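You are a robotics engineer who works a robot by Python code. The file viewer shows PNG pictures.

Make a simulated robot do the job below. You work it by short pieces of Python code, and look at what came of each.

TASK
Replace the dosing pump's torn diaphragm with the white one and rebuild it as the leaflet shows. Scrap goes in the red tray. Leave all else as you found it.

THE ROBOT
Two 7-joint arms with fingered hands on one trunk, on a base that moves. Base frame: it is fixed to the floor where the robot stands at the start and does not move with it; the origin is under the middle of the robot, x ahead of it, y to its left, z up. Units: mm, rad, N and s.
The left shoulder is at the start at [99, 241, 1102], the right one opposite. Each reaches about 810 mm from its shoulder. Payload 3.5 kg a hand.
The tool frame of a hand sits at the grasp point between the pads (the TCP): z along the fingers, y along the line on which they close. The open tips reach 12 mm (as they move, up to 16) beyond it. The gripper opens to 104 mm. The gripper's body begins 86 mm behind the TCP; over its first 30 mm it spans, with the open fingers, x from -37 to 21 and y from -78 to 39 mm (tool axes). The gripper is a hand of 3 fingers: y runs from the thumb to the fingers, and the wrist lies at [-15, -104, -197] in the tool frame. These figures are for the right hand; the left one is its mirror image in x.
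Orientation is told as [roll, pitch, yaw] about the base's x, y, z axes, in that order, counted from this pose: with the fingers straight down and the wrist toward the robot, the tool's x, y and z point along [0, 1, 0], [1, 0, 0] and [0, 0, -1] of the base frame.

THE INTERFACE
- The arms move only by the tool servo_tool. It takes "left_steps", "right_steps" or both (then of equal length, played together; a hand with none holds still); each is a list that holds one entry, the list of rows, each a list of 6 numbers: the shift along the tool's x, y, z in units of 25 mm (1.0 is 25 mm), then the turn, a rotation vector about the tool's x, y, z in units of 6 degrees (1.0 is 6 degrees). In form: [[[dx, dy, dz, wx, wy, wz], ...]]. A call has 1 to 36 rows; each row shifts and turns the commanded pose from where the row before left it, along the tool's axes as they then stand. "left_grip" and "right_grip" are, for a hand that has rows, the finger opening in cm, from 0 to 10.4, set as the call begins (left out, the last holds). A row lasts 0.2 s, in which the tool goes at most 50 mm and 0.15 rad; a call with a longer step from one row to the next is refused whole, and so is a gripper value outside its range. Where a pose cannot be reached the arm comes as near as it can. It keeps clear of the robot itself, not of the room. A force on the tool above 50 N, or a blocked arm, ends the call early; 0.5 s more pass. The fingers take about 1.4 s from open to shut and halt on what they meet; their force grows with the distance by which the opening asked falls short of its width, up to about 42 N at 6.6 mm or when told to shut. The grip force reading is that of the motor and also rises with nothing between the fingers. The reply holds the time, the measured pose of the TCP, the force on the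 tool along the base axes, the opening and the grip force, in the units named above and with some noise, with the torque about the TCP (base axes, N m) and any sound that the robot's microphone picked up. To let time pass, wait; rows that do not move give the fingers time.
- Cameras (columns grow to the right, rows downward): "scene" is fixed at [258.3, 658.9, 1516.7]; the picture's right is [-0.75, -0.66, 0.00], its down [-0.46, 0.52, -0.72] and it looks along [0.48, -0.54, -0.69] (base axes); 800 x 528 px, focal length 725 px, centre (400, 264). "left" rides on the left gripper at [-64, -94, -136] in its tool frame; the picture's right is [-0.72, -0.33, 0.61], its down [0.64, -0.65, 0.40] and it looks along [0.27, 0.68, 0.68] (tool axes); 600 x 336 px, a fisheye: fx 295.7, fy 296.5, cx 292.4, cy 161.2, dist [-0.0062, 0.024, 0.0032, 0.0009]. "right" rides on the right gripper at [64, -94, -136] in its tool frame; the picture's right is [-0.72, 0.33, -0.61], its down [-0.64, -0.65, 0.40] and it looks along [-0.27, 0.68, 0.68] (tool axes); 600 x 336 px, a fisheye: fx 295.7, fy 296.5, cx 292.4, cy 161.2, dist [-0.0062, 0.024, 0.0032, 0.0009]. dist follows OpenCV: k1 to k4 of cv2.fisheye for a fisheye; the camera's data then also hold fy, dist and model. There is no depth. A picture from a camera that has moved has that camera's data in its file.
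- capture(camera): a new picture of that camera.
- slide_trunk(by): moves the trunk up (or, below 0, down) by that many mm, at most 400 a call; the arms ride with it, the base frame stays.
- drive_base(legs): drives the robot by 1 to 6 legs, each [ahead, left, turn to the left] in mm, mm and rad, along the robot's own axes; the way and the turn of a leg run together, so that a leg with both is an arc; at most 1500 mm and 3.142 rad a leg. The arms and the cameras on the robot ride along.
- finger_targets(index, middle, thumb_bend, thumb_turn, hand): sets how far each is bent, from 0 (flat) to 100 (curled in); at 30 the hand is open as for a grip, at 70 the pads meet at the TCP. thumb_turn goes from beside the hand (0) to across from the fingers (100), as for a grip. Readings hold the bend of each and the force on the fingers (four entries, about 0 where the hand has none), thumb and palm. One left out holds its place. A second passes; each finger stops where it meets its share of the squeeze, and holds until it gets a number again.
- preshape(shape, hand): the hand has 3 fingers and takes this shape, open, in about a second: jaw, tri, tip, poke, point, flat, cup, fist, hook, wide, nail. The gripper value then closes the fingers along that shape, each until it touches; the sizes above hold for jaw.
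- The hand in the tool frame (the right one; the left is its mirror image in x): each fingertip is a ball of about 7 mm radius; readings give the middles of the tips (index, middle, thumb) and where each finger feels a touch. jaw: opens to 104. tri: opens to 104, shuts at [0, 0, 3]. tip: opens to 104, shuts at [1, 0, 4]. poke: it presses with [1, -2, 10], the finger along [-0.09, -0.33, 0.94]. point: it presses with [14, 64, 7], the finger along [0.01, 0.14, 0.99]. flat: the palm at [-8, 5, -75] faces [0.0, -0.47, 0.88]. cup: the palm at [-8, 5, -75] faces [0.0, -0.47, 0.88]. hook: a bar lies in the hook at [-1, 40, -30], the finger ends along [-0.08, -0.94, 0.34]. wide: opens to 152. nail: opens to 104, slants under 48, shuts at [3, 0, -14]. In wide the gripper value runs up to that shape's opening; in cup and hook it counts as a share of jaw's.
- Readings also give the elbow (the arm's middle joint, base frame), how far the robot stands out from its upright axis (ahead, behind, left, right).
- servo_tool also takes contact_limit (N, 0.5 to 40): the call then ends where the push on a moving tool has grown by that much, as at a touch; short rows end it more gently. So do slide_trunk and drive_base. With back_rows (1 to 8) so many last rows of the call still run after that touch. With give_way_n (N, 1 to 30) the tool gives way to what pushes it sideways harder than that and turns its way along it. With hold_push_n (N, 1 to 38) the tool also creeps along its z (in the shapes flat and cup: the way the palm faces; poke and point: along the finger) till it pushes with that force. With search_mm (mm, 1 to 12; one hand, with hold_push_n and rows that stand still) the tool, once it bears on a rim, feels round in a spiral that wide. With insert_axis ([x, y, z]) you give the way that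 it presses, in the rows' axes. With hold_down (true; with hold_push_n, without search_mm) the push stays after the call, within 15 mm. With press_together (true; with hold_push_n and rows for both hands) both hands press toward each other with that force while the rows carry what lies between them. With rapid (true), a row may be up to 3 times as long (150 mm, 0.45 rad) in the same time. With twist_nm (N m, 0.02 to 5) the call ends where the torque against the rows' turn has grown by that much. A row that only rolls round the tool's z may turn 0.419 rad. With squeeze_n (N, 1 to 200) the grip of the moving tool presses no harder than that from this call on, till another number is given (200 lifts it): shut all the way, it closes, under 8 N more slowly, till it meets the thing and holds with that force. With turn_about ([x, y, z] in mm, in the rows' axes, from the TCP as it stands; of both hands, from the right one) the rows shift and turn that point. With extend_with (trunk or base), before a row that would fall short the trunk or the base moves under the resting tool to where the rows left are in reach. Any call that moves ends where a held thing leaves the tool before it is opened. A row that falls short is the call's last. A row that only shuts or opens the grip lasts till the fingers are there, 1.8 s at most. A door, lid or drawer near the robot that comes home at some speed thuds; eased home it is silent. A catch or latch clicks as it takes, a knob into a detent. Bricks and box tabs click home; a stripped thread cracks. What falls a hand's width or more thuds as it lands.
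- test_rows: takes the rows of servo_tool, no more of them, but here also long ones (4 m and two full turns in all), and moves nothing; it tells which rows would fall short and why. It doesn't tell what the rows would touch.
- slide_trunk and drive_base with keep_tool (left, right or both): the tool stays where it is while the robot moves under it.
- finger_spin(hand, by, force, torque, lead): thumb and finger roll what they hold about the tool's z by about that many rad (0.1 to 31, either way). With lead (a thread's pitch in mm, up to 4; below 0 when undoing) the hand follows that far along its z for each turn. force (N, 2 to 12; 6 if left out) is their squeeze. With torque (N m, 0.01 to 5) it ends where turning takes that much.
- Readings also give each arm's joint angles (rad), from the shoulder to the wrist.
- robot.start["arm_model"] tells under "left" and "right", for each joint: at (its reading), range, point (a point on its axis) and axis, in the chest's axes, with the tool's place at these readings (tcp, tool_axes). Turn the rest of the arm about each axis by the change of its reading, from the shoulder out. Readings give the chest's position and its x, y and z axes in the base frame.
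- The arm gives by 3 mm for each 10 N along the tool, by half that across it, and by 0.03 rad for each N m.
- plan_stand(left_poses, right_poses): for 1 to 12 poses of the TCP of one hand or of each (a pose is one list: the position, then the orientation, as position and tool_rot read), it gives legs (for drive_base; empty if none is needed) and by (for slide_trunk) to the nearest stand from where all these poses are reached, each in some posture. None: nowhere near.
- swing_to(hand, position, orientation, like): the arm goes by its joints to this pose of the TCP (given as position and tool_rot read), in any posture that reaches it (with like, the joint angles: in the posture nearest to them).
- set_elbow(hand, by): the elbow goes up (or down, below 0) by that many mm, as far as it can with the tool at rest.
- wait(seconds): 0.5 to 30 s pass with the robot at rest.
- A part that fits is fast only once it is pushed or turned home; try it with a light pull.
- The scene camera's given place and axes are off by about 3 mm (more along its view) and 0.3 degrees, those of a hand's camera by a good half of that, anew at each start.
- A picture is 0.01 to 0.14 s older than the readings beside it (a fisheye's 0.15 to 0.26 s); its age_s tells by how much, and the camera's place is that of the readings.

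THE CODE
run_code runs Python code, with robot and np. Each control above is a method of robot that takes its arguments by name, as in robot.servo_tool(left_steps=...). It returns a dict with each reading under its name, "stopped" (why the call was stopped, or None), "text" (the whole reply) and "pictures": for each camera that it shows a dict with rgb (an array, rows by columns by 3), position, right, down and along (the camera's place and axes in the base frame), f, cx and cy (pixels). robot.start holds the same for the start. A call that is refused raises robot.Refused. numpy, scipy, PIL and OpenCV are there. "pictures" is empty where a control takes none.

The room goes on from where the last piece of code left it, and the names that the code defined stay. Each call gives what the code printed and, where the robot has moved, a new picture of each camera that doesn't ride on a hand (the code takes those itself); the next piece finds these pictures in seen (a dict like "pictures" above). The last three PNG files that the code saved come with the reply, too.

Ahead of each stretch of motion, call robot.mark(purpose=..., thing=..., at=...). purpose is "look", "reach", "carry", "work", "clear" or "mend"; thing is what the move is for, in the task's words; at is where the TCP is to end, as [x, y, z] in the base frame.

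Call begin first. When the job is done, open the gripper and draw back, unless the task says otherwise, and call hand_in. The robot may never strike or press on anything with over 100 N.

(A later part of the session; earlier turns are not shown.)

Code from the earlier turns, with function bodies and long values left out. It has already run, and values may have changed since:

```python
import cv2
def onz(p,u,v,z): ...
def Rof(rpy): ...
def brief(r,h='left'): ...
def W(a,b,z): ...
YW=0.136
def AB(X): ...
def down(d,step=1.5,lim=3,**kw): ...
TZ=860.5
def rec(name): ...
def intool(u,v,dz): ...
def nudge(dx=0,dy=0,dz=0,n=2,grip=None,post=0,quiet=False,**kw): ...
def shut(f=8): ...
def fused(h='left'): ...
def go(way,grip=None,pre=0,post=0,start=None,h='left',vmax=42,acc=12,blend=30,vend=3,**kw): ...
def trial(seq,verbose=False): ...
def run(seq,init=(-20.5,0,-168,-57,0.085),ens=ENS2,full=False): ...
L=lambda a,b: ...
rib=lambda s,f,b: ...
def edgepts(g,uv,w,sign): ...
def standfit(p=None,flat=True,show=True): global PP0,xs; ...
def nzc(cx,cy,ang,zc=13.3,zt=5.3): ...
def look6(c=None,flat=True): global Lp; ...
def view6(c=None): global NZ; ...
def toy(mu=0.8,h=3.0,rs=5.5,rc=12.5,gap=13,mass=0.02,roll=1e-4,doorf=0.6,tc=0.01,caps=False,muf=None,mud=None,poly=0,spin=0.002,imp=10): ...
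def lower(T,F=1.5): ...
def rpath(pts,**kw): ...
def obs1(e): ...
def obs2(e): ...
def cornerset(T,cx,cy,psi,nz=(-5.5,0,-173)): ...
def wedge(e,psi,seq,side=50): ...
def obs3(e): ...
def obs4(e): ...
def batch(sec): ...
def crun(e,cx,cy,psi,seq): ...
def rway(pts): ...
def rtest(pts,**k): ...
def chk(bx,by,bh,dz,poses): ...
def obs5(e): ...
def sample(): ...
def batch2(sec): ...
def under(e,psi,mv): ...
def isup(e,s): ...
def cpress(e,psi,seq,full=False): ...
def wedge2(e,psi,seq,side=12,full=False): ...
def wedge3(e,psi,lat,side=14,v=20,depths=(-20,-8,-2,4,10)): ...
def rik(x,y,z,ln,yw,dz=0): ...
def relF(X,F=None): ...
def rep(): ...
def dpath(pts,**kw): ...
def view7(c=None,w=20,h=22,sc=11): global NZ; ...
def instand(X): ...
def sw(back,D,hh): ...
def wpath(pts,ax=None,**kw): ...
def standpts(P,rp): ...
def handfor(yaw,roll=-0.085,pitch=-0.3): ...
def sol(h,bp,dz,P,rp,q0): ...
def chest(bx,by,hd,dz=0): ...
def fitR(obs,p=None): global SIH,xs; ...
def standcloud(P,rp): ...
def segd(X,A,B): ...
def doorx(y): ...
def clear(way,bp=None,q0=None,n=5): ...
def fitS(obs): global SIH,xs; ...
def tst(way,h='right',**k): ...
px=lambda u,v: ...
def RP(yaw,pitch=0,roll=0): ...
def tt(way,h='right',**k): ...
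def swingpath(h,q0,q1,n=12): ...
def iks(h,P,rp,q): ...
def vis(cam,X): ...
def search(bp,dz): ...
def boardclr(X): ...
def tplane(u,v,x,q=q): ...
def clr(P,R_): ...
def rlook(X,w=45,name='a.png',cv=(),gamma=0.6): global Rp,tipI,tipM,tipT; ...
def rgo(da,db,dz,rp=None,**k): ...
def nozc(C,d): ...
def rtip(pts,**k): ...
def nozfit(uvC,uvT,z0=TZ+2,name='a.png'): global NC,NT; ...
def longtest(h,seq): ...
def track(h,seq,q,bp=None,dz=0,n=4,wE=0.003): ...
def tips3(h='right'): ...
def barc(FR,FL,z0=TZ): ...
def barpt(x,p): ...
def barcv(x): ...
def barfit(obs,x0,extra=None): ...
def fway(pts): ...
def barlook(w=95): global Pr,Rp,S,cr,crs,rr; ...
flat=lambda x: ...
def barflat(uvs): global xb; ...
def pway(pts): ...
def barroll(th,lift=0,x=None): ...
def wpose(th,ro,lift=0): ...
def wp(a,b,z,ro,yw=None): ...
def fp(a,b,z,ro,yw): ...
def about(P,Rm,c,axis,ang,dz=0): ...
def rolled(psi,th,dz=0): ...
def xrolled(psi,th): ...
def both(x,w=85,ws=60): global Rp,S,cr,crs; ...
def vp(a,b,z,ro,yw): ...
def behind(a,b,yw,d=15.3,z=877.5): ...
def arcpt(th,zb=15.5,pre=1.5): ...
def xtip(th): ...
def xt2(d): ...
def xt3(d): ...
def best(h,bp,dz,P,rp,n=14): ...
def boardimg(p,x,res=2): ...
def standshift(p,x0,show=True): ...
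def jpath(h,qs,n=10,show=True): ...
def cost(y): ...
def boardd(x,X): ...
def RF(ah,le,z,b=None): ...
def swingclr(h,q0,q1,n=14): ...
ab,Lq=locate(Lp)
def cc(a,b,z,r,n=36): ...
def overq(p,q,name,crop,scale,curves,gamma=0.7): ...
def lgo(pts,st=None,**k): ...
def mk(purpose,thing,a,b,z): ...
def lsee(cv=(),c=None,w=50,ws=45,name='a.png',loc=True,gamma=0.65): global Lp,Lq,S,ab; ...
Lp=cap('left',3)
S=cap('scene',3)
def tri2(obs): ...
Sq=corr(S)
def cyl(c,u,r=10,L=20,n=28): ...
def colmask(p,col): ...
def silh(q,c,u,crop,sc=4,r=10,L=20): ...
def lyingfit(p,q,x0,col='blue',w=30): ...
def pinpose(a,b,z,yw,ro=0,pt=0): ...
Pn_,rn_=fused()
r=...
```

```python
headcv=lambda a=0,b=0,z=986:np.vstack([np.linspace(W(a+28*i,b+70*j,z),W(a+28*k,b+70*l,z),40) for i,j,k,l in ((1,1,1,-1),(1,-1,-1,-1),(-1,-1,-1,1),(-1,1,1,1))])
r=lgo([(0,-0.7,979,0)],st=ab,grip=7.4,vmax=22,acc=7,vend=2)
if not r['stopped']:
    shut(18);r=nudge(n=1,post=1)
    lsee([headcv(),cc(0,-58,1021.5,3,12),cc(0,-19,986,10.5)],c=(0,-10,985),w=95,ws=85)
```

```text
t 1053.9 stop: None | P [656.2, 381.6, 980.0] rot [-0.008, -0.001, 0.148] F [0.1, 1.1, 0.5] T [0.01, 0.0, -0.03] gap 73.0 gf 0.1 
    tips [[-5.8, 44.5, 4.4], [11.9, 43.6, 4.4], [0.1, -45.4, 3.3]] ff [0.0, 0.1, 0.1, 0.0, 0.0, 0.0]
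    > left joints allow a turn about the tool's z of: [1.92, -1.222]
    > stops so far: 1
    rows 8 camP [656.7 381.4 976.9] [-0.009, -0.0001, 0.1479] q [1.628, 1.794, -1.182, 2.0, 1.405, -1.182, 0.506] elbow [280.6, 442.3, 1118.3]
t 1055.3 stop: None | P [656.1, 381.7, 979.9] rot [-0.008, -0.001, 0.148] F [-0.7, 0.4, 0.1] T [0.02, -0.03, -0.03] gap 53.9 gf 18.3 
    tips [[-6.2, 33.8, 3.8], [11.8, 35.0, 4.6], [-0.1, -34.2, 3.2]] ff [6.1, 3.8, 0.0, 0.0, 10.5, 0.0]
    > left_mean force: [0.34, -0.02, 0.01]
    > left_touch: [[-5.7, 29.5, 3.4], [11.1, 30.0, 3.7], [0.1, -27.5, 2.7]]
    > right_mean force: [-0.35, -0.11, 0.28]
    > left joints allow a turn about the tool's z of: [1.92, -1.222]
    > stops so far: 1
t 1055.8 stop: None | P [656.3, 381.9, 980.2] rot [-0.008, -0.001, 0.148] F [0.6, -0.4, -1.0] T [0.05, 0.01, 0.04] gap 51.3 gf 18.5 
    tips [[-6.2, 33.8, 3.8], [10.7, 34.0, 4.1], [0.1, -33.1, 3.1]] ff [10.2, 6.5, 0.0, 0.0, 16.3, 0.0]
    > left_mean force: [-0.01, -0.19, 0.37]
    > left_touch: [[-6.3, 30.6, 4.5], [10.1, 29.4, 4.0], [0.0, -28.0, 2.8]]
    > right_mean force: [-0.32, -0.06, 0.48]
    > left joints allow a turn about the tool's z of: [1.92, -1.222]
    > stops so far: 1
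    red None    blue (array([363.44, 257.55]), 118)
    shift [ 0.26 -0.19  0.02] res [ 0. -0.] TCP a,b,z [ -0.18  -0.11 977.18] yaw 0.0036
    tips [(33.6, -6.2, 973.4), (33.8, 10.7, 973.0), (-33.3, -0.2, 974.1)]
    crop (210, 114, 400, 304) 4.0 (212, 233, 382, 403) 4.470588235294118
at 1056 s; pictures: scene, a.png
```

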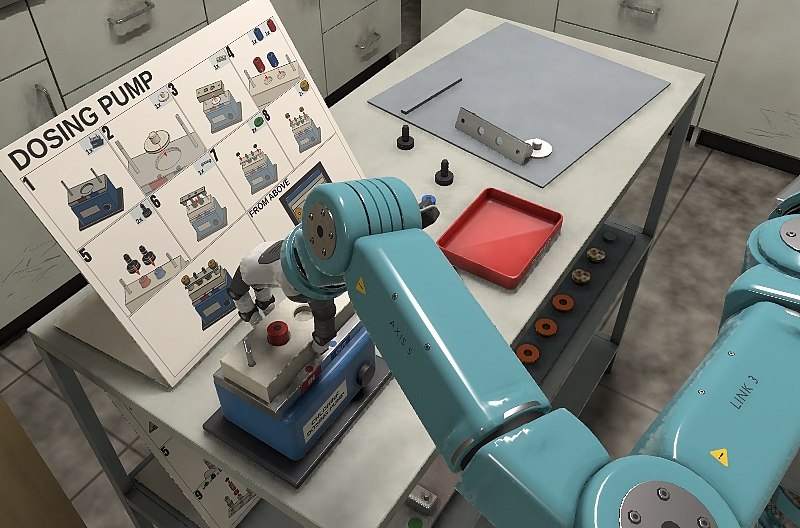

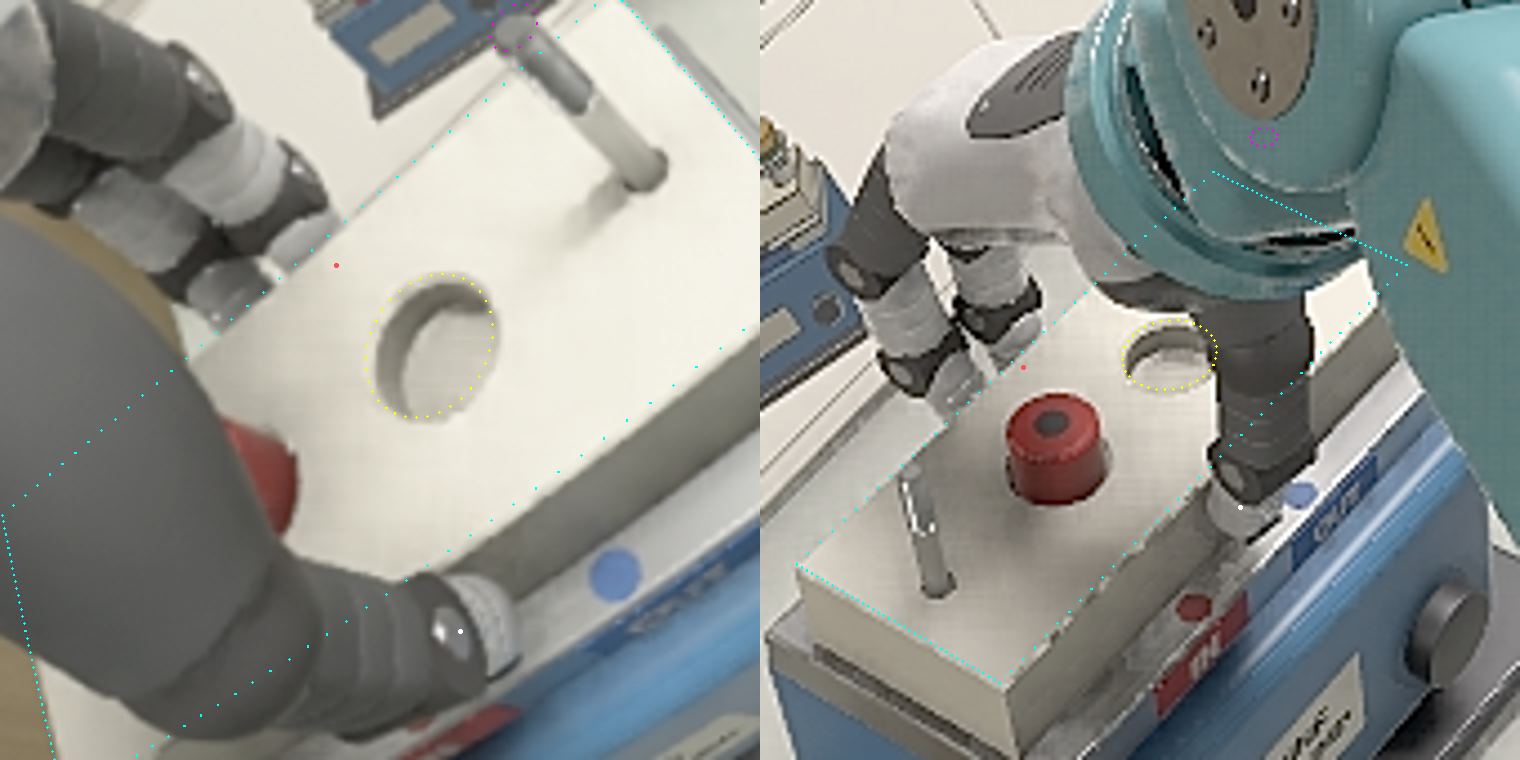

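```python
rec('headSeat');Lseat=Lp
mk('carry','pump head',-10,-190,875)
r=down(-20,step=2.5,lim=9)
r=nudge(n=1,post=2)
lsee([headcv(0,0,1006)],c=(0,-10,995),w=110,ws=85,loc=False)
```

```text
t 1057.9 stop: None | P [657.1, 382.4, 999.4] rot [-0.008, -0.001, 0.148] F [0.6, -0.6, -2.7] T [-0.03, 0.01, 0.0] gap 51.3 gf 17.9 
    tips [[-6.2, 33.8, 3.8], [10.7, 34.0, 4.1], [-0.7, -32.6, 2.8]] ff [10.3, 6.3, 0.1, 0.0, 16.6, 0.0]
    > left_touch: [[-5.9, 30.2, 3.8], [11.2, 28.9, 4.0], [-1.5, -28.4, 3.0]]
    > left joints allow a turn about the tool's z of: [1.92, -1.047]
    > stops so far: 1
    camP [656.4 382.3 999.8] [-0.0085, -0.0023, 0.1463]
t 1058.6 stop: None | P [657.3, 382.5, 999.5] rot [-0.008, -0.001, 0.148] F [0.3, -0.3, -2.7] T [-0.01, 0.0, 0.0] gap 51.3 gf 17.7 
    tips [[-6.2, 33.8, 3.8], [10.7, 34.0, 4.1], [-0.7, -32.6, 2.8]] ff [10.3, 6.3, 0.0, 0.1, 16.6, 0.1]
    > left_mean force: [0.21, -0.41, -2.92]
    > left_touch: [[-5.7, 30.2, 4.3], [11.3, 29.0, 4.6], [-1.2, -27.6, 2.9]]
    > right_mean force: [0.31, -0.07, -0.03]
    > left joints allow a turn about the tool's z of: [1.92, -1.047]
    > stops so far: 1
cam TCP [ -0.6   0.7 999.8] fused (-0.6, 0.0, 999.4)
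    tips [(33.2, -5.5, 996.1), (33.4, 11.4, 995.7), (-33.2, -0.1, 996.9)]
    crop (208, 104, 428, 324) 3.4545454545454546 (211, 226, 381, 396) 4.470588235294118
at 1059 s; pictures: scene, a.png
```

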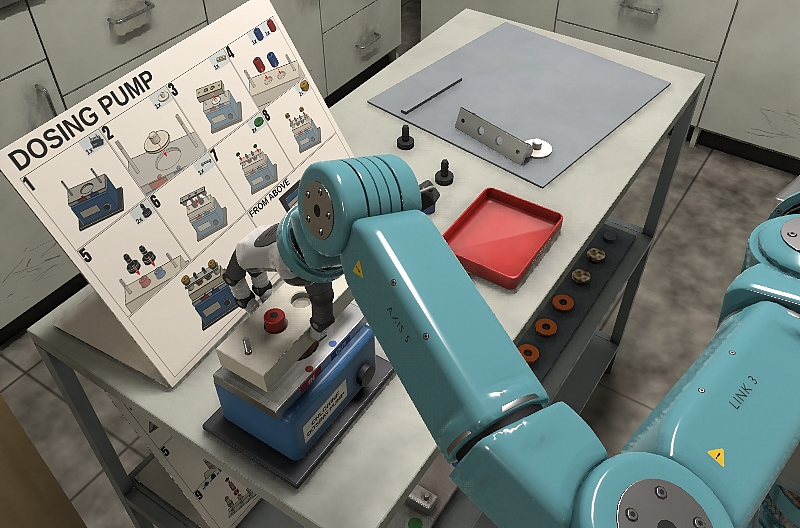

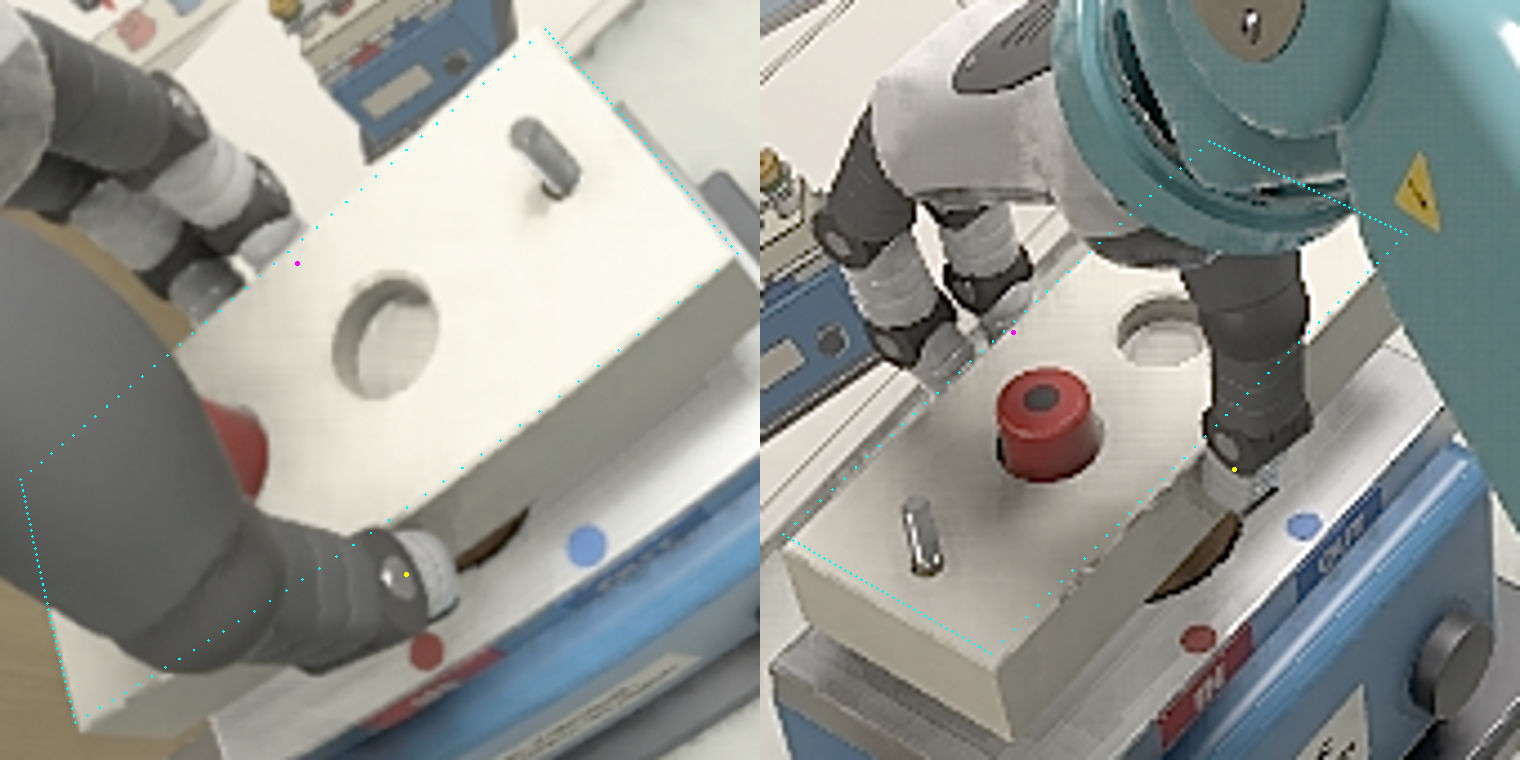

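```python
r=down(-52,step=4,lim=8)
r=nudge(n=1,post=1)
lsee([headcv(0,0,1058)],c=(0,-10,1035),w=120,ws=85,loc=True)
```

```text
t 1061.7 stop: None | P [656.3, 380.9, 1051.6] rot [-0.008, -0.001, 0.148] F [-0.2, 0.7, -2.6] T [0.01, -0.01, -0.01] gap 51.3 gf 18.0 
    tips [[-4.4, 33.3, 4.1], [10.7, 34.0, 4.1], [-0.7, -32.6, 2.8]] ff [10.3, 7.2, 0.0, 0.1, 17.5, 0.0]
    > left_touch: [[-4.9, 29.9, 4.6], [10.0, 29.1, 3.9], [-1.3, -28.2, 3.3]]
    > left joints allow a turn about the tool's z of: [1.571, -0.873]
    > stops so far: 1
    camP [ 655.2  382.  1050.4] [-0.0082, -0.0018, 0.1484]
t 1062.2 stop: None | P [656.4, 380.9, 1051.4] rot [-0.008, -0.001, 0.148] F [0.0, -0.4, -2.1] T [-0.01, -0.01, -0.04] gap 51.3 gf 18.1 
    tips [[-4.4, 33.3, 4.1], [10.7, 34.0, 4.1], [-0.7, -32.6, 2.8]] ff [10.4, 7.1, 0.0, 0.0, 17.5, 0.0]
    > left_mean force: [-0.1, 0.22, -2.95]
    > left_touch: [[-4.3, 30.6, 4.9], [9.8, 29.3, 4.0], [-0.9, -27.9, 3.2]]
    > right_mean force: [0.06, 0.22, 0.28]
    > left joints allow a turn about the tool's z of: [1.571, -0.873]
    > stops so far: 1
    red (array([362.18, 295.45]), 59)    blue (array([400.71, 270.2 ]), 59)
    shift [ 1.17 -1.19  0.32] res [-0.11 -0.09  0.12  0.04] TCP a,b,z [  -0.93   -0.73 1050.56] yaw 0.0043
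    tips [(32.4, -5.0, 1046.5), (33.0, 10.1, 1046.4), (-33.5, -1.6, 1047.7)]
    crop (205, 100, 445, 340) 3.1666666666666665 (206, 197, 376, 367) 4.470588235294118
at 1062 s; pictures: scene, a.png
```

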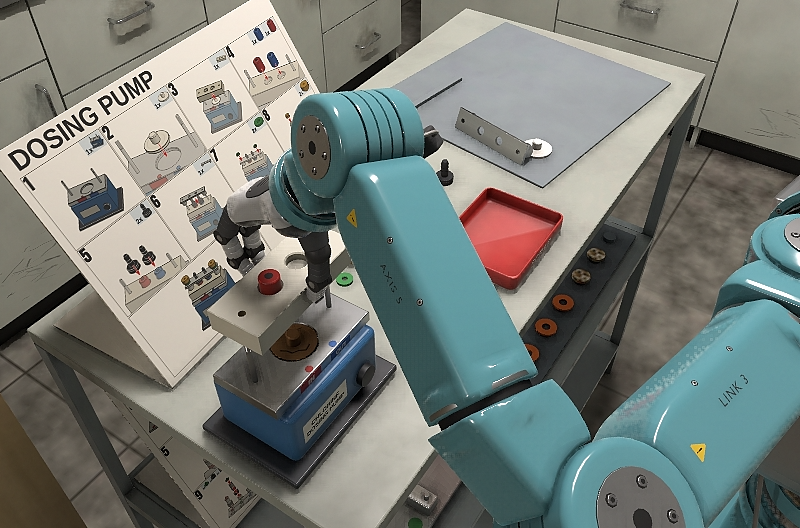

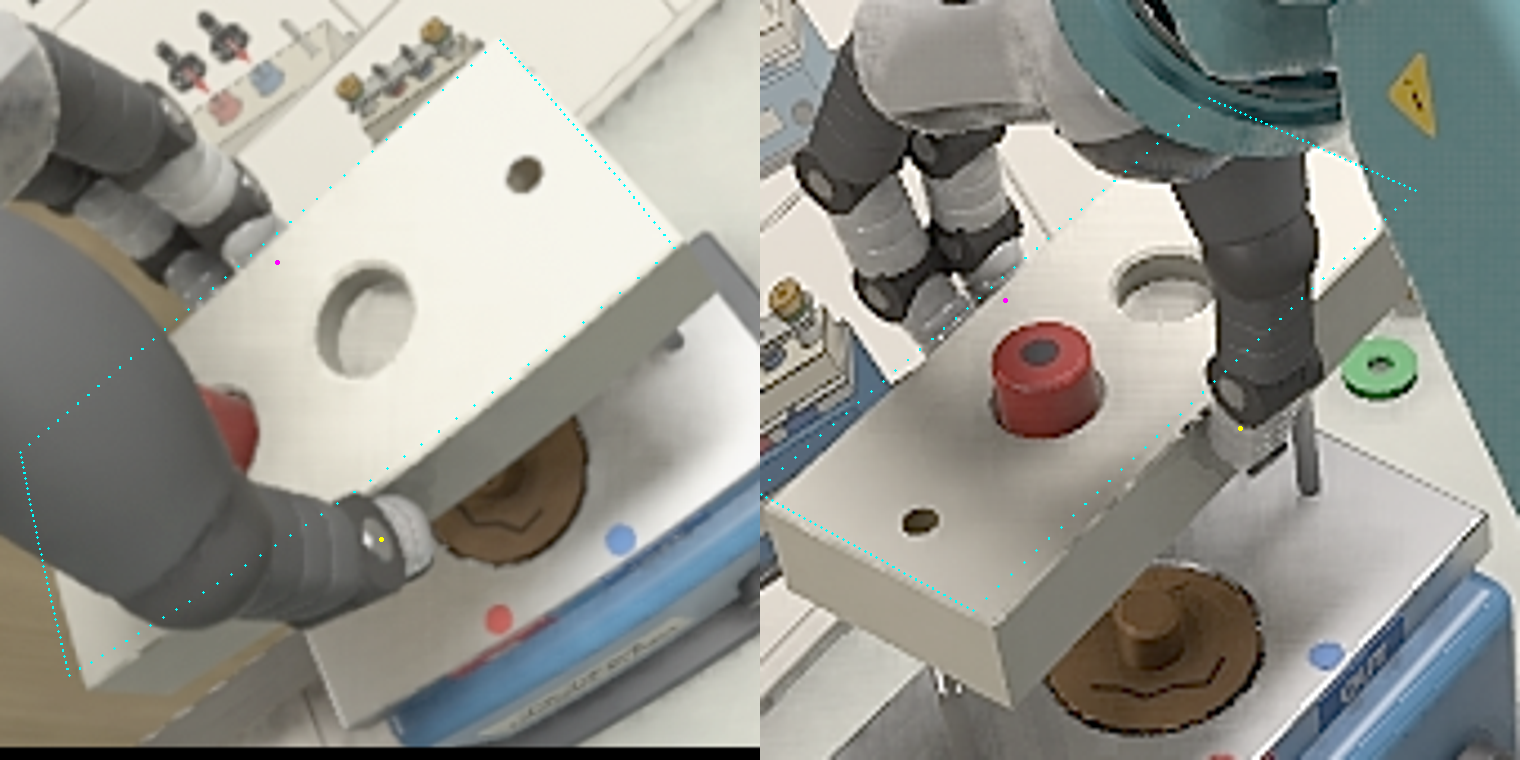

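```python
r=lgo([(-2,-30,1060,0),(-6,-186,1052),(-6,-186,887)],vmax=30,acc=5,blend=[20,35],vend=2)
if not r['stopped']:
    r=down(12,step=1.5,lim=3.0)
    r=nudge(n=1,post=1)
    lsee([headcv(-6,-186,TZ+26)],c=(-6,-196,885),w=120,ws=85,loc=False)
```

```text
t 1066.5 stop: None | P [677.3, 199.3, 887.4] rot [0.001, -0.001, 0.14] F [0.7, 0.1, -2.9] T [0.0, -0.02, -0.01] gap 50.6 gf 17.9 
    tips [[-4.4, 33.3, 4.1], [10.2, 35.9, 4.3], [1.1, -32.7, 2.5]] ff [10.8, 6.4, 0.0, 0.1, 17.1, 0.1]
    > left_touch: [[-4.5, 29.9, 3.4], [10.4, 30.0, 4.0], [1.4, -28.3, 3.1]]
    > left joints allow a turn about the tool's z of: [4.014, -1.745]
    > stops so far: 1
    rows 19 camP [675.7 198.4 886.1] [-0.0018, 0.0015, 0.139] q [1.396, 1.375, -1.218, 2.309, 0.89, -1.346, 1.222] elbow [398.9, 420.0, 1079.9]
t 1068.5 stop: stopped in row 7 (left hand): the force on the tool changed by as much as was asked; the commanded pose now lies on the row's line, as far along as the tool got | P [679.8, 200.8, 880.6] rot [0.001, -0.001, 0.141] F [0.2, 0.7, -2.2] T [0.01, -0.04, -0.01] gap 50.2 gf 18.0 
    tips [[-4.4, 33.3, 4.1], [11.1, 34.2, 3.9], [-1.4, -33.3, 3.7]] ff [10.6, 7.0, 0.0, 0.0, 18.0, 0.0]
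    > left_touch: [[-4.8, 30.1, 3.5], [10.4, 30.1, 3.8], [0.3, -27.6, 2.9]]
    > left joints allow a turn about the tool's z of: [4.014, -1.745]
    > stops so far: 1
    > stopped in row 7 (left hand): the force on the tool changed by as much as was asked; the commanded pose now lies on the row's line, as far along as the tool got
    camP [677.5 198.3 879.4] [-0.001, 0.0007, 0.1397]
t 1068.9 stop: None | P [679.8, 200.9, 880.6] rot [0.001, -0.001, 0.141] F [0.4, 0.9, -2.8] T [0.05, -0.01, -0.01] gap 50.4 gf 18.3 
    tips [[-4.4, 33.3, 4.1], [11.1, 34.2, 3.9], [0.0, -33.4, 3.7]] ff [10.6, 7.0, 0.0, 0.1, 18.1, 0.0]
    > left_mean force: [0.5, -0.11, -1.34]
    > left_touch: [[-6.0, 29.8, 3.8], [10.5, 30.3, 4.5], [-0.3, -28.0, 2.6]]
    > right_mean force: [0.13, -0.3, 0.36]
    > left joints allow a turn about the tool's z of: [4.014, -1.745]
    > stops so far: 1
cam TCP [  -6.3 -184.3  879.4] fused (-5.4, -183.9, 879.7)
    tips [(27.0, -188.8, 875.3), (27.9, -173.3, 875.5), (-39.7, -184.2, 875.7)]
    crop (189, 88, 429, 328) 3.1666666666666665 (320, 194, 490, 364) 4.470588235294118
at 1069 s; pictures: scene, a.png
```

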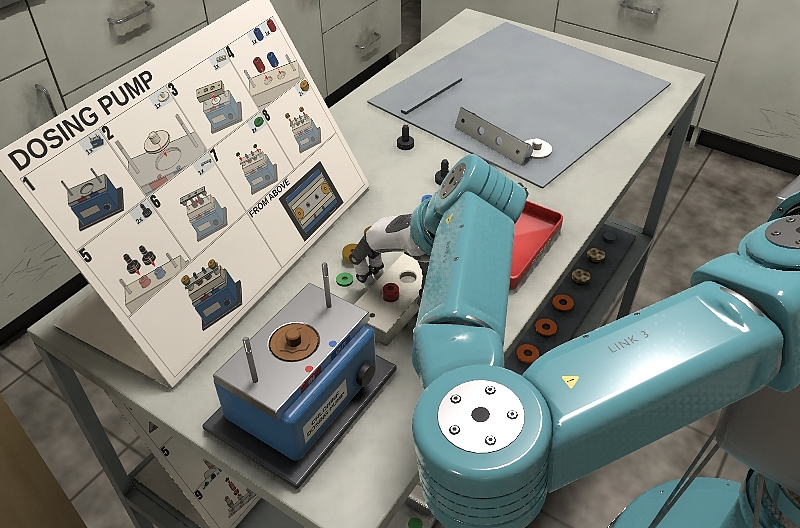

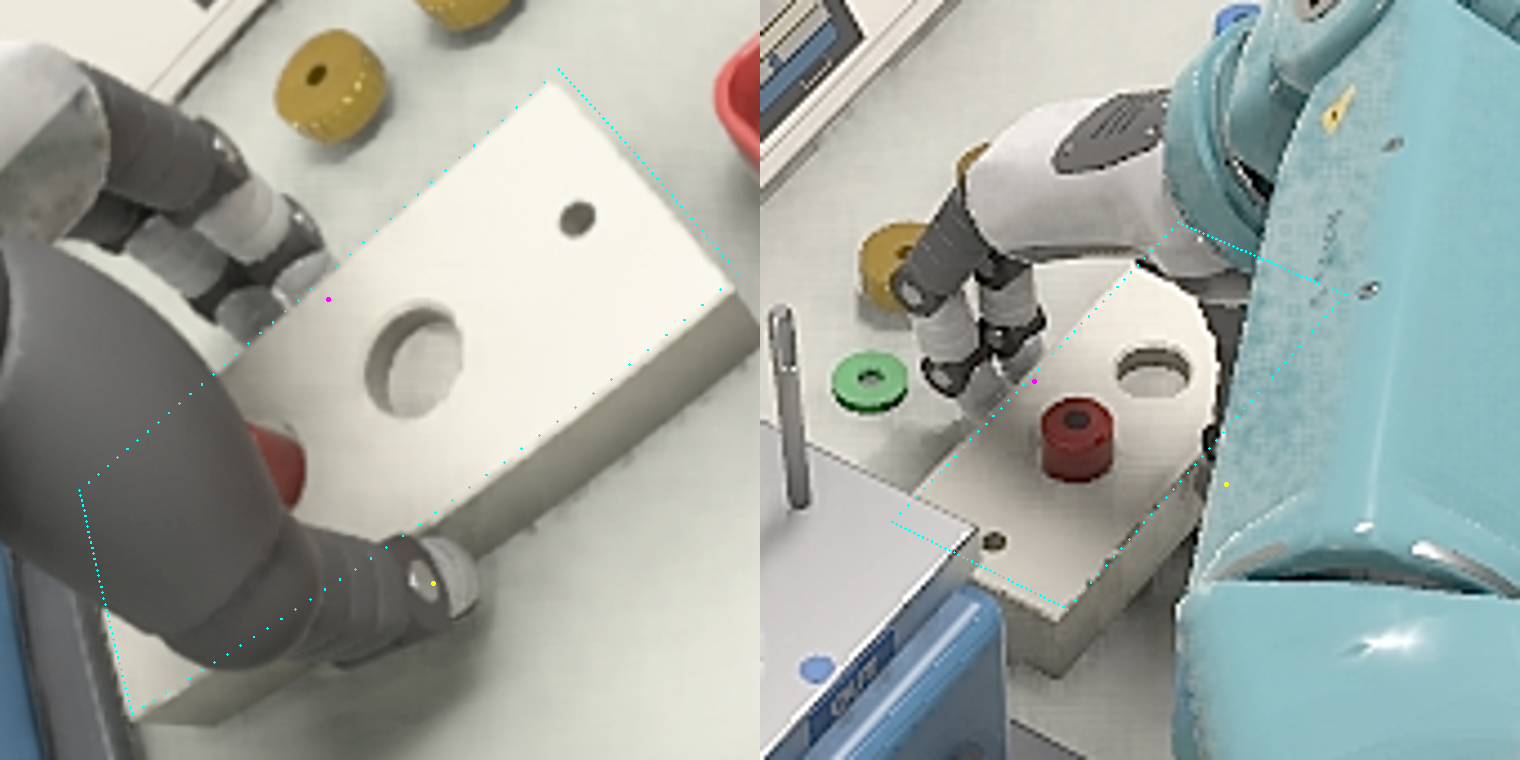

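```python
r=nudge(dz=-0.6,n=1,post=2,grip=7.4)
rec('headPark')
mk('reach','red valve',-6,-163,880)
r=lgo([(-6,-184,915),(-6,-166,925)],vmax=20,acc=7,blend=12,vend=3)
r=brief(robot.preshape(shape='nail',hand='left'))
r=lgo([(-6.3,-163,908)],grip=3.3,vmax=6,acc=3,vend=2,post=4)
lsee([headcv(-6.5,-184.5,TZ+26),cc(-6.5,-165.5,TZ+38,9.6)],c=(-6,-168,900),w=70,ws=50,loc=False)
```

```text
t 1070.5 stop: None | P [678.4, 198.4, 879.6] rot [0.001, -0.001, 0.141] F [1.2, -0.3, 0.5] T [-0.02, 0.03, 0.02] gap 74.4 gf 0.1 
    tips [[-6.0, 43.6, 4.7], [11.4, 43.7, 3.4], [-0.4, -46.1, 3.4]] ff [0.0, 0.1, 0.0, 0.0, 0.1, 0.0]
    > left_mean force: [-0.07, 0.15, -0.13]
    > right_mean force: [-0.44, -0.13, 0.2]
    > left joints allow a turn about the tool's z of: [4.014, -1.745]
    > stops so far: 1
t 1072.1 stop: None | P [675.7, 218.7, 925.3] rot [-0.001, -0.001, 0.14] F [-0.4, -0.1, 0.6] T [0.02, 0.04, -0.01] gap 74.4 gf 0.1 
    tips [[-6.0, 43.6, 4.7], [11.4, 43.7, 3.4], [-0.4, -46.1, 3.4]] ff [0.0, 0.0, 0.0, 0.0, 0.0, 0.0]
    > left joints allow a turn about the tool's z of: [3.84, -1.92]
    > stops so far: 1
    rows 6 camP [675.3 217.1 924.8] [-0.0023, 0.0007, 0.1395] q [1.454, 1.436, -1.136, 2.295, 1.03, -1.375, 1.119] elbow [385.3, 426.6, 1094.9]
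t 1073.0 stop: None | P [675.7, 218.7, 925.2] rot [0.001, -0.001, 0.141] F [0.5, 0.0, 0.7] T [0.0, 0.03, -0.01] gap 90.3 gf 0.0 
    tips [[-1.1, 57.9, 2.1], [8.6, -2.8, -45.3], [-0.2, -59.2, 1.1]] ff [0.0, 0.0, 0.0, 0.0, 0.0, 0.0]
    > stops so far: 1
t 1075.5 stop: None | P [674.9, 220.7, 909.2] rot [0.001, -0.001, 0.141] F [0.4, -0.6, -0.1] T [-0.02, -0.01, 0.02] gap 32.0 gf 0.0 
    tips [[-1.9, 23.1, -13.2], [9.2, -4.5, -47.6], [-2.8, -23.8, -14.3]] ff [0.0, 0.0, 0.0, 0.0, 0.0, 0.0]
    > left_mean force: [0.33, -0.22, -0.16]
    > right_mean force: [0.17, 0.08, 0.06]
    > left joints allow a turn about the tool's z of: [3.84, -1.92]
    > stops so far: 1
    rows 4 camP [674.4 219.8 908.7] [-0.0018, 0.0001, 0.1394] q [1.414, 1.45, -1.159, 2.302, 0.983, -1.332, 1.138] elbow [381.3, 428.8, 1088.9]
cam TCP [  -6.3 -162.7  908.7] fused (-6.3, -163.0, 908.7)
    tips [(16.8, -164.7, 921.9), (-10.7, -153.4, 956.3), (-30.1, -165.4, 923.0)]
    crop (245, 151, 385, 291) 5.428571428571429 (343, 235, 443, 335) 7.6
at 1076 s; pictures: scene, a.png
```

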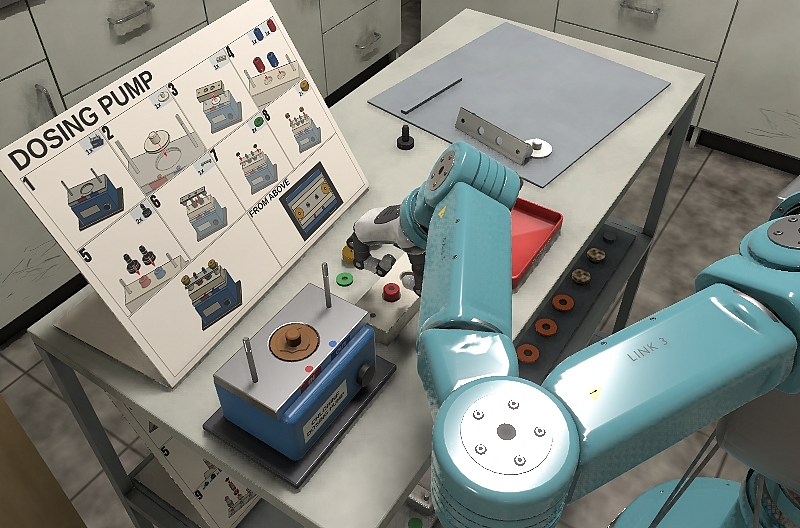

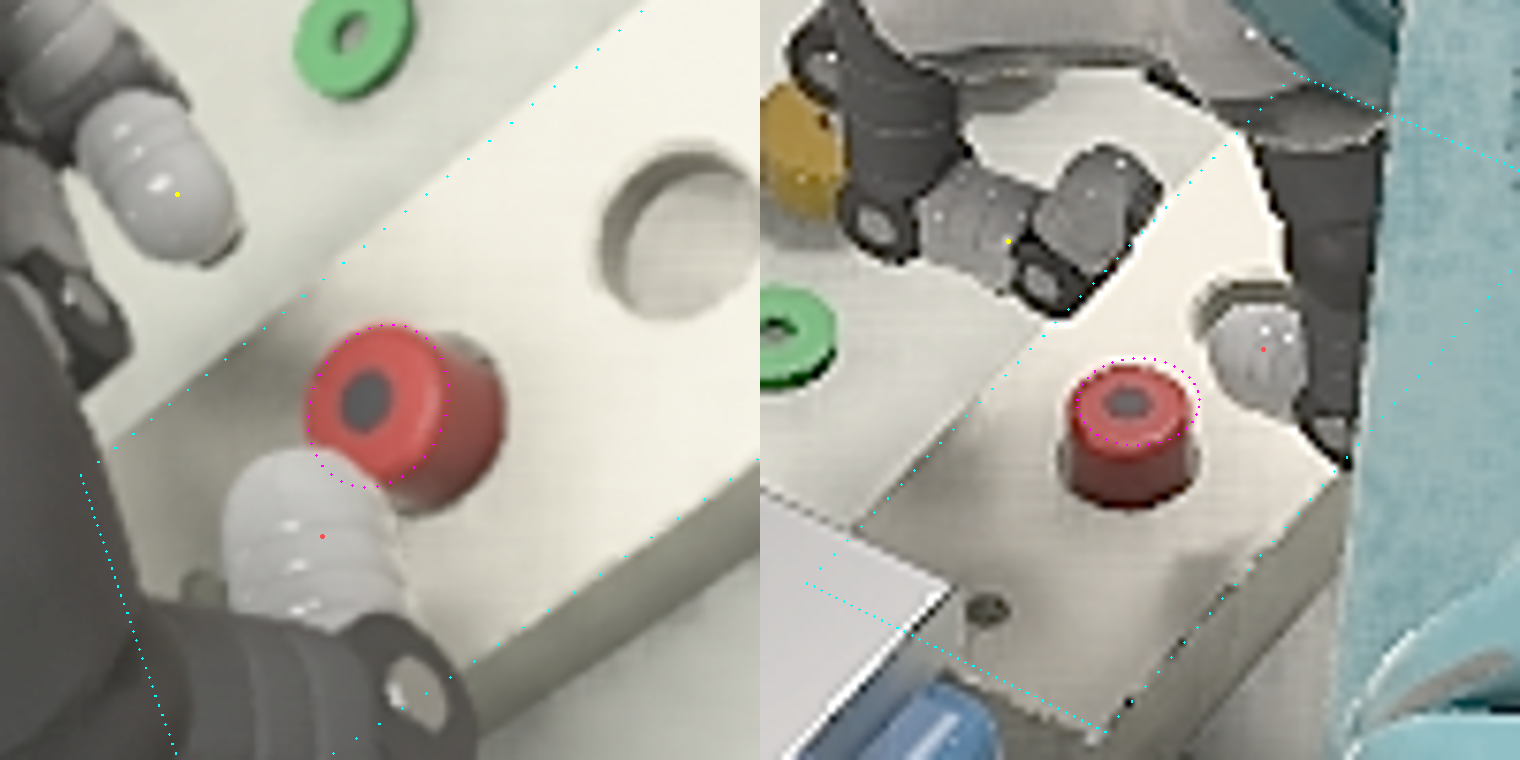

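```python
def darkspot(p,uv,rad=9):
    "centroid of the dark hole on a coloured top"
    u,v=int(round(uv[0])),int(round(uv[1]));a=p['rgb'][v-rad:v+rad+1,u-rad:u+rad+1].astype(float);sat=(a.max(2)-a.min(2));ring=np.percentile(sat,75);w=np.clip((ring-sat)/(ring-sat.min()+1e-6),0,1);w=np.clip((w-0.25)/0.5,0,1)
    n,lab=cv2.connectedComponents((w>0.05).astype(np.uint8));k=lab[rad,rad];w=w*(lab==k) if k else w;yy,xx=np.mgrid[:2*rad+1,:2*rad+1]
    return np.array([u-rad+(w*xx).sum()/w.sum(),v-rad+(w*yy).sum()/w.sum()])
uvL=darkspot(Lp,(245+366/5.4286-.5,151+401/5.4286-.5));uvS=darkspot(S,(343+(1128-760)/7.6-.5,235+402/7.6-.5),5)
print(uvL,uvS,AB(onz(Lq,*uvL,899)),AB(onz(Sq,*uvS,899)));X,e=tri2([(Lq,uvL),(Sq,uvS)]);print(AB(X),e)
va=AB(onz(Lq,*uvL,899))
r=lgo([(va[0]+0.3,va[1]+2.4,884)],st=ab,vmax=9,acc=4,vend=2)
r=down(6,step=1.0,lim=1.5)
r=nudge(n=1,post=1,quiet=True)
lsee([cc(va[0],va[1],TZ+38.5,9.6)],c=(va[0],va[1],895),w=55,ws=40,loc=False)
```

```text
[311.89 224.46] [390.94 287.64] (-5.5, -164.7, 899.0) (-5.7, -163.8, 899.0)
(-5.1, -164.4, 898.3) [ 0.04  0.05 -0.09 -0.09]
t 1076.9 stop: None | P [677.0, 220.8, 883.9] rot [-0.001, -0.001, 0.141] F [1.0, -1.5, -0.1] T [-0.04, 0.02, 0.0] gap 32.5 gf 0.1 
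    tips [[-1.9, 23.1, -13.2], [9.2, -4.5, -47.6], [-2.2, -25.2, -15.7]] ff [0.0, 0.0, 0.0, 0.0, 0.0, 0.0]
    > left joints allow a turn about the tool's z of: [3.84, -1.92]
    > stops so far: 1
    rows 5 camP [675.7 220.6 883.8] [-0.0014, 0.0017, 0.1416] q [1.356, 1.443, -1.194, 2.292, 0.908, -1.276, 1.169] elbow [384.7, 427.7, 1087.2]
t 1078.3 stop: None | P [676.6, 220.7, 879.4] rot [0.001, -0.001, 0.141] F [0.2, 0.6, 1.8] T [-0.01, 0.02, -0.03] gap 33.3 gf 0.0 
    tips [[-1.9, 23.1, -13.2], [9.2, -4.5, -47.6], [-2.2, -25.2, -15.7]] ff [1.1, 0.0, 0.0, 0.1, 0.0, 0.0]
    > left_touch: [[-5.9, 19.1, -6.5], -, -]
    > left joints allow a turn about the tool's z of: [3.84, -1.92]
    > stops so far: 1
    camP [675.6 219.2 878.3] [-0.0017, -0.0002, 0.1407]
cam TCP [  -5.4 -163.5  878.4] fused (-5.2, -163.4, 878.7)
    tips [(17.7, -165.4, 891.6), (-9.9, -154.2, 926.0), (-30.6, -165.6, 894.1)]
    crop (229, 159, 339, 269) 6.909090909090909 (351, 249, 431, 329) 9.5
at 1079 s; pictures: scene, a.png
```

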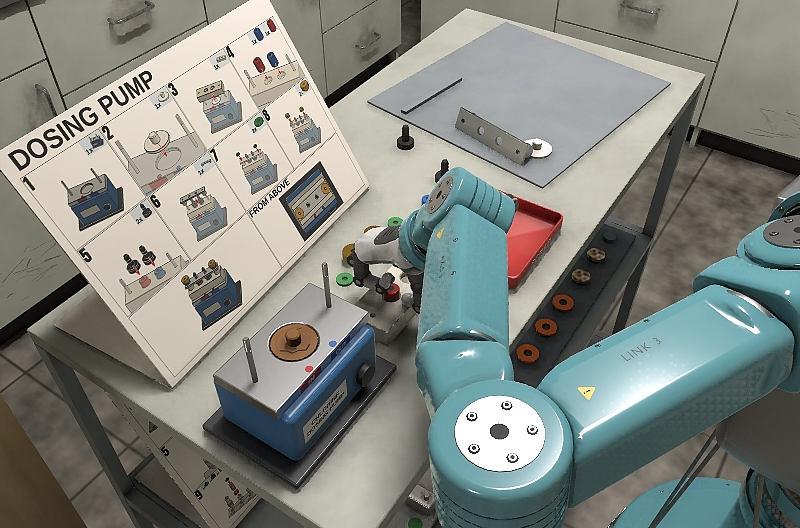

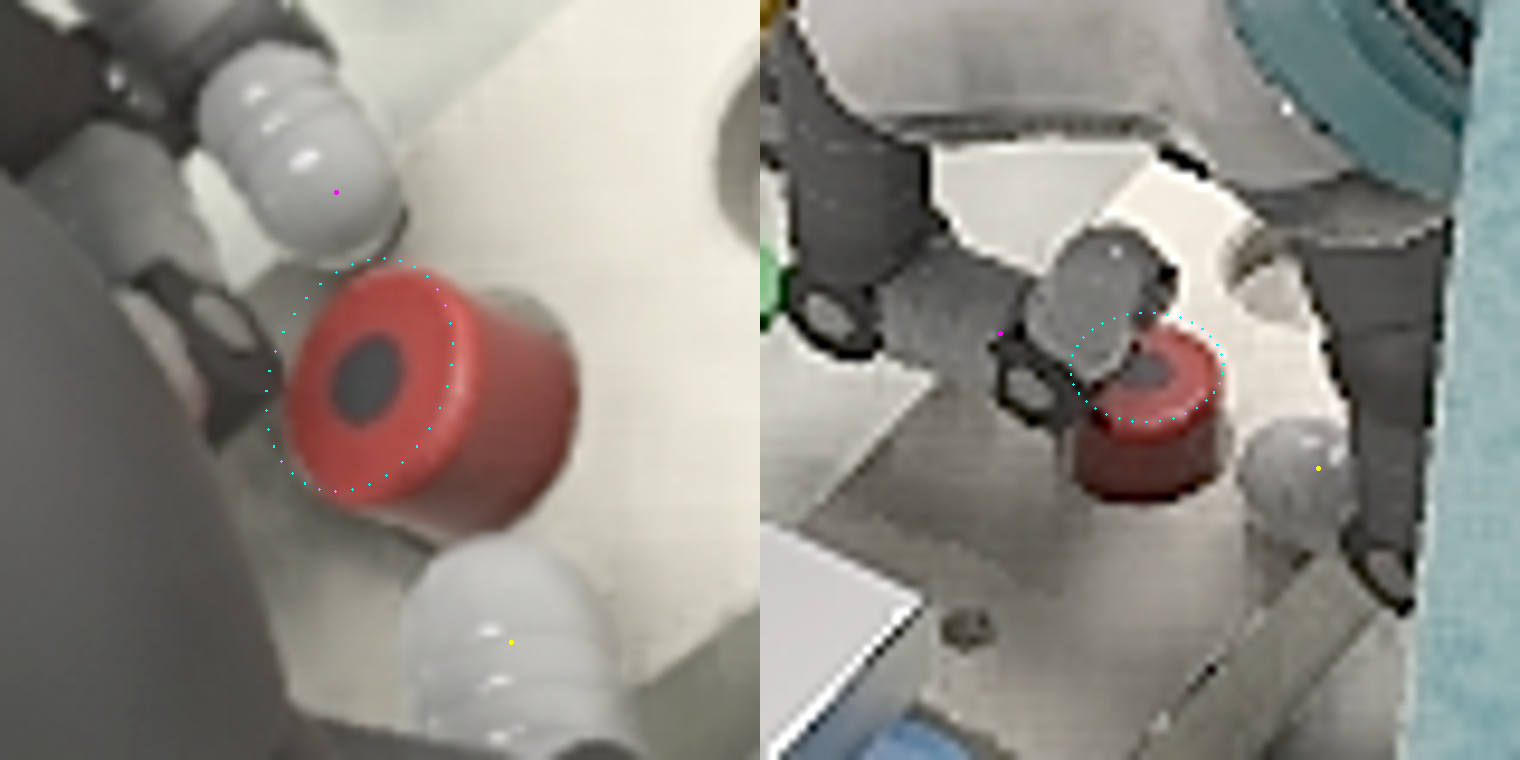

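```python
uvL=darkspot(Lp,(229+367/6.909-.5,159+380/6.909-.5),11);xy=intool(*uvL,18.8);print(uvL,xy)
Pn_,rn_=fused();R1=Rof(rn_);rp2=RP(rn_[2],-0.07,0);R2=Rof(rp2)
valve=Pn_+R1@np.array([xy[0],xy[1],-13.4]);ctr=np.array([-2.3,-0.4,-13.7])
tg=valve+[0,0,0.5]-R2@ctr;print('shift',AB(tg),AB(Pn_))
r=go([(tg,rp2)],start=(Pn_,rn_),vmax=12,acc=8,vend=4,post=1)
if r['left_wrist_force'][2]<2.5:
    shut(6);r=nudge(n=1,post=2)
lsee([],c=(va[0],va[1],895),w=55,ws=40,loc=False)
```

```text
[278.87 212.67] [0.47 1.86]
shift (-1.9, -160.7, 878.9) (-5.2, -163.4, 878.7)
t 1080.0 stop: None | P [678.2, 224.1, 879.8] rot [0.004, -0.061, 0.14] F [0.1, -0.9, 4.0] T [-0.01, 0.12, -0.01] gap 33.5 gf 0.1 
    tips [[-2.2, 23.5, -13.7], [9.2, -4.5, -47.6], [-2.2, -25.2, -15.7]] ff [0.0, 0.0, 0.1, 0.0, 3.2, 0.1]
    > left_touch: [-, -, [-0.1, -26.4, -8.3]]
    > left joints allow a turn about the tool's z of: [4.014, -1.745]
    > stops so far: 1
    rows 3 camP [676.8 223.3 879.8] [0.0029, -0.0617, 0.138] q [1.321, 1.47, -1.211, 2.325, 0.805, -1.229, 1.22] elbow [375.5, 428.7, 1085.3]
cam TCP [  -3.4 -159.5  879.8] fused (-3.0, -160.0, 879.6)
    tips [(19.2, -161.9, 894.9), (-10.8, -150.4, 927.1), (-29.5, -161.6, 893.9)]
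    crop (236, 157, 346, 267) 6.909090909090909 (351, 249, 431, 329) 9.5
at 1080 s; pictures: scene, a.png
```

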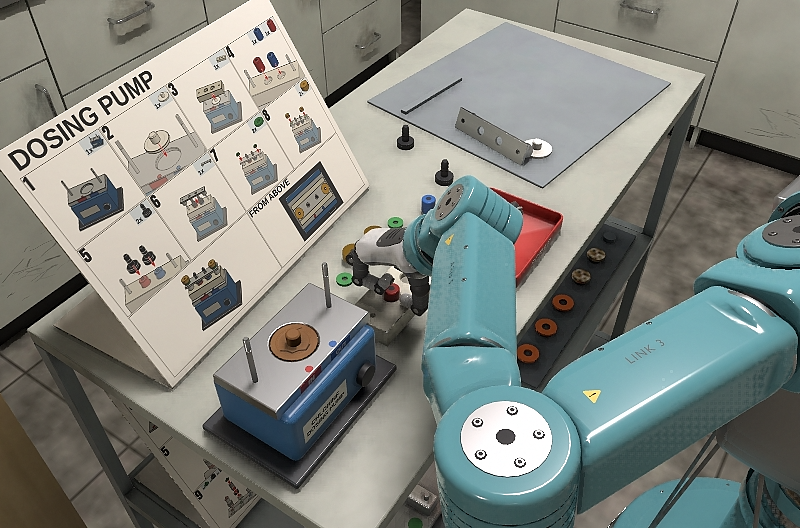

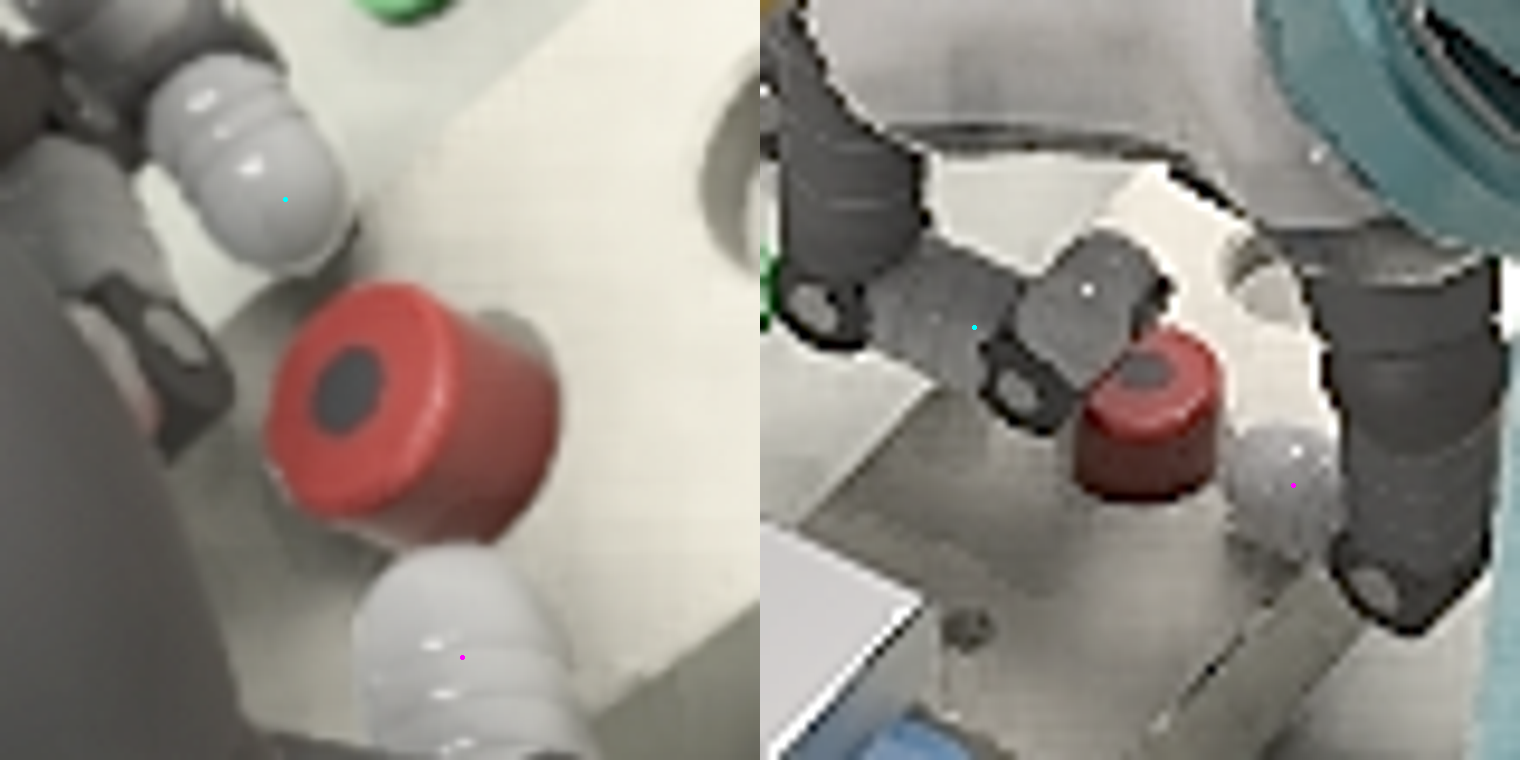

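```python
r=nudge(dx=-3.0,dz=0.9,n=2,post=2)
lsee([cc(-5.2,-164.5,898.5,9.6)],c=(va[0],va[1],895),w=55,ws=40,loc=False)
```

```text
t 1081.2 stop: None | P [679.2, 221.4, 880.6] rot [0.004, -0.062, 0.139] F [-0.5, 0.7, 2.8] T [0.03, 0.08, -0.01] gap 32.8 gf 0.0 
    tips [[-2.2, 23.5, -13.7], [9.2, -4.5, -47.6], [-1.6, -23.0, -15.2]] ff [0.0, 0.0, 0.0, 0.0, 2.0, 0.1]
    > left_mean force: [-0.32, 0.17, 1.45]
    > left_touch: [-, -, [0.8, -25.6, -7.1]]
    > right_mean force: [0.19, 0.21, 0.26]
    > left joints allow a turn about the tool's z of: [4.014, -1.745]
    > stops so far: 1
cam TCP [  -2.2 -163.   879.5] fused (-2.1, -163.1, 879.8)
    tips [(20.4, -165.4, 894.6), (-9.6, -153.9, 926.8), (-26.1, -164.5, 893.2)]
    crop (232, 162, 342, 272) 6.909090909090909 (351, 249, 431, 329) 9.5
at 1081 s; pictures: scene, a.png
```

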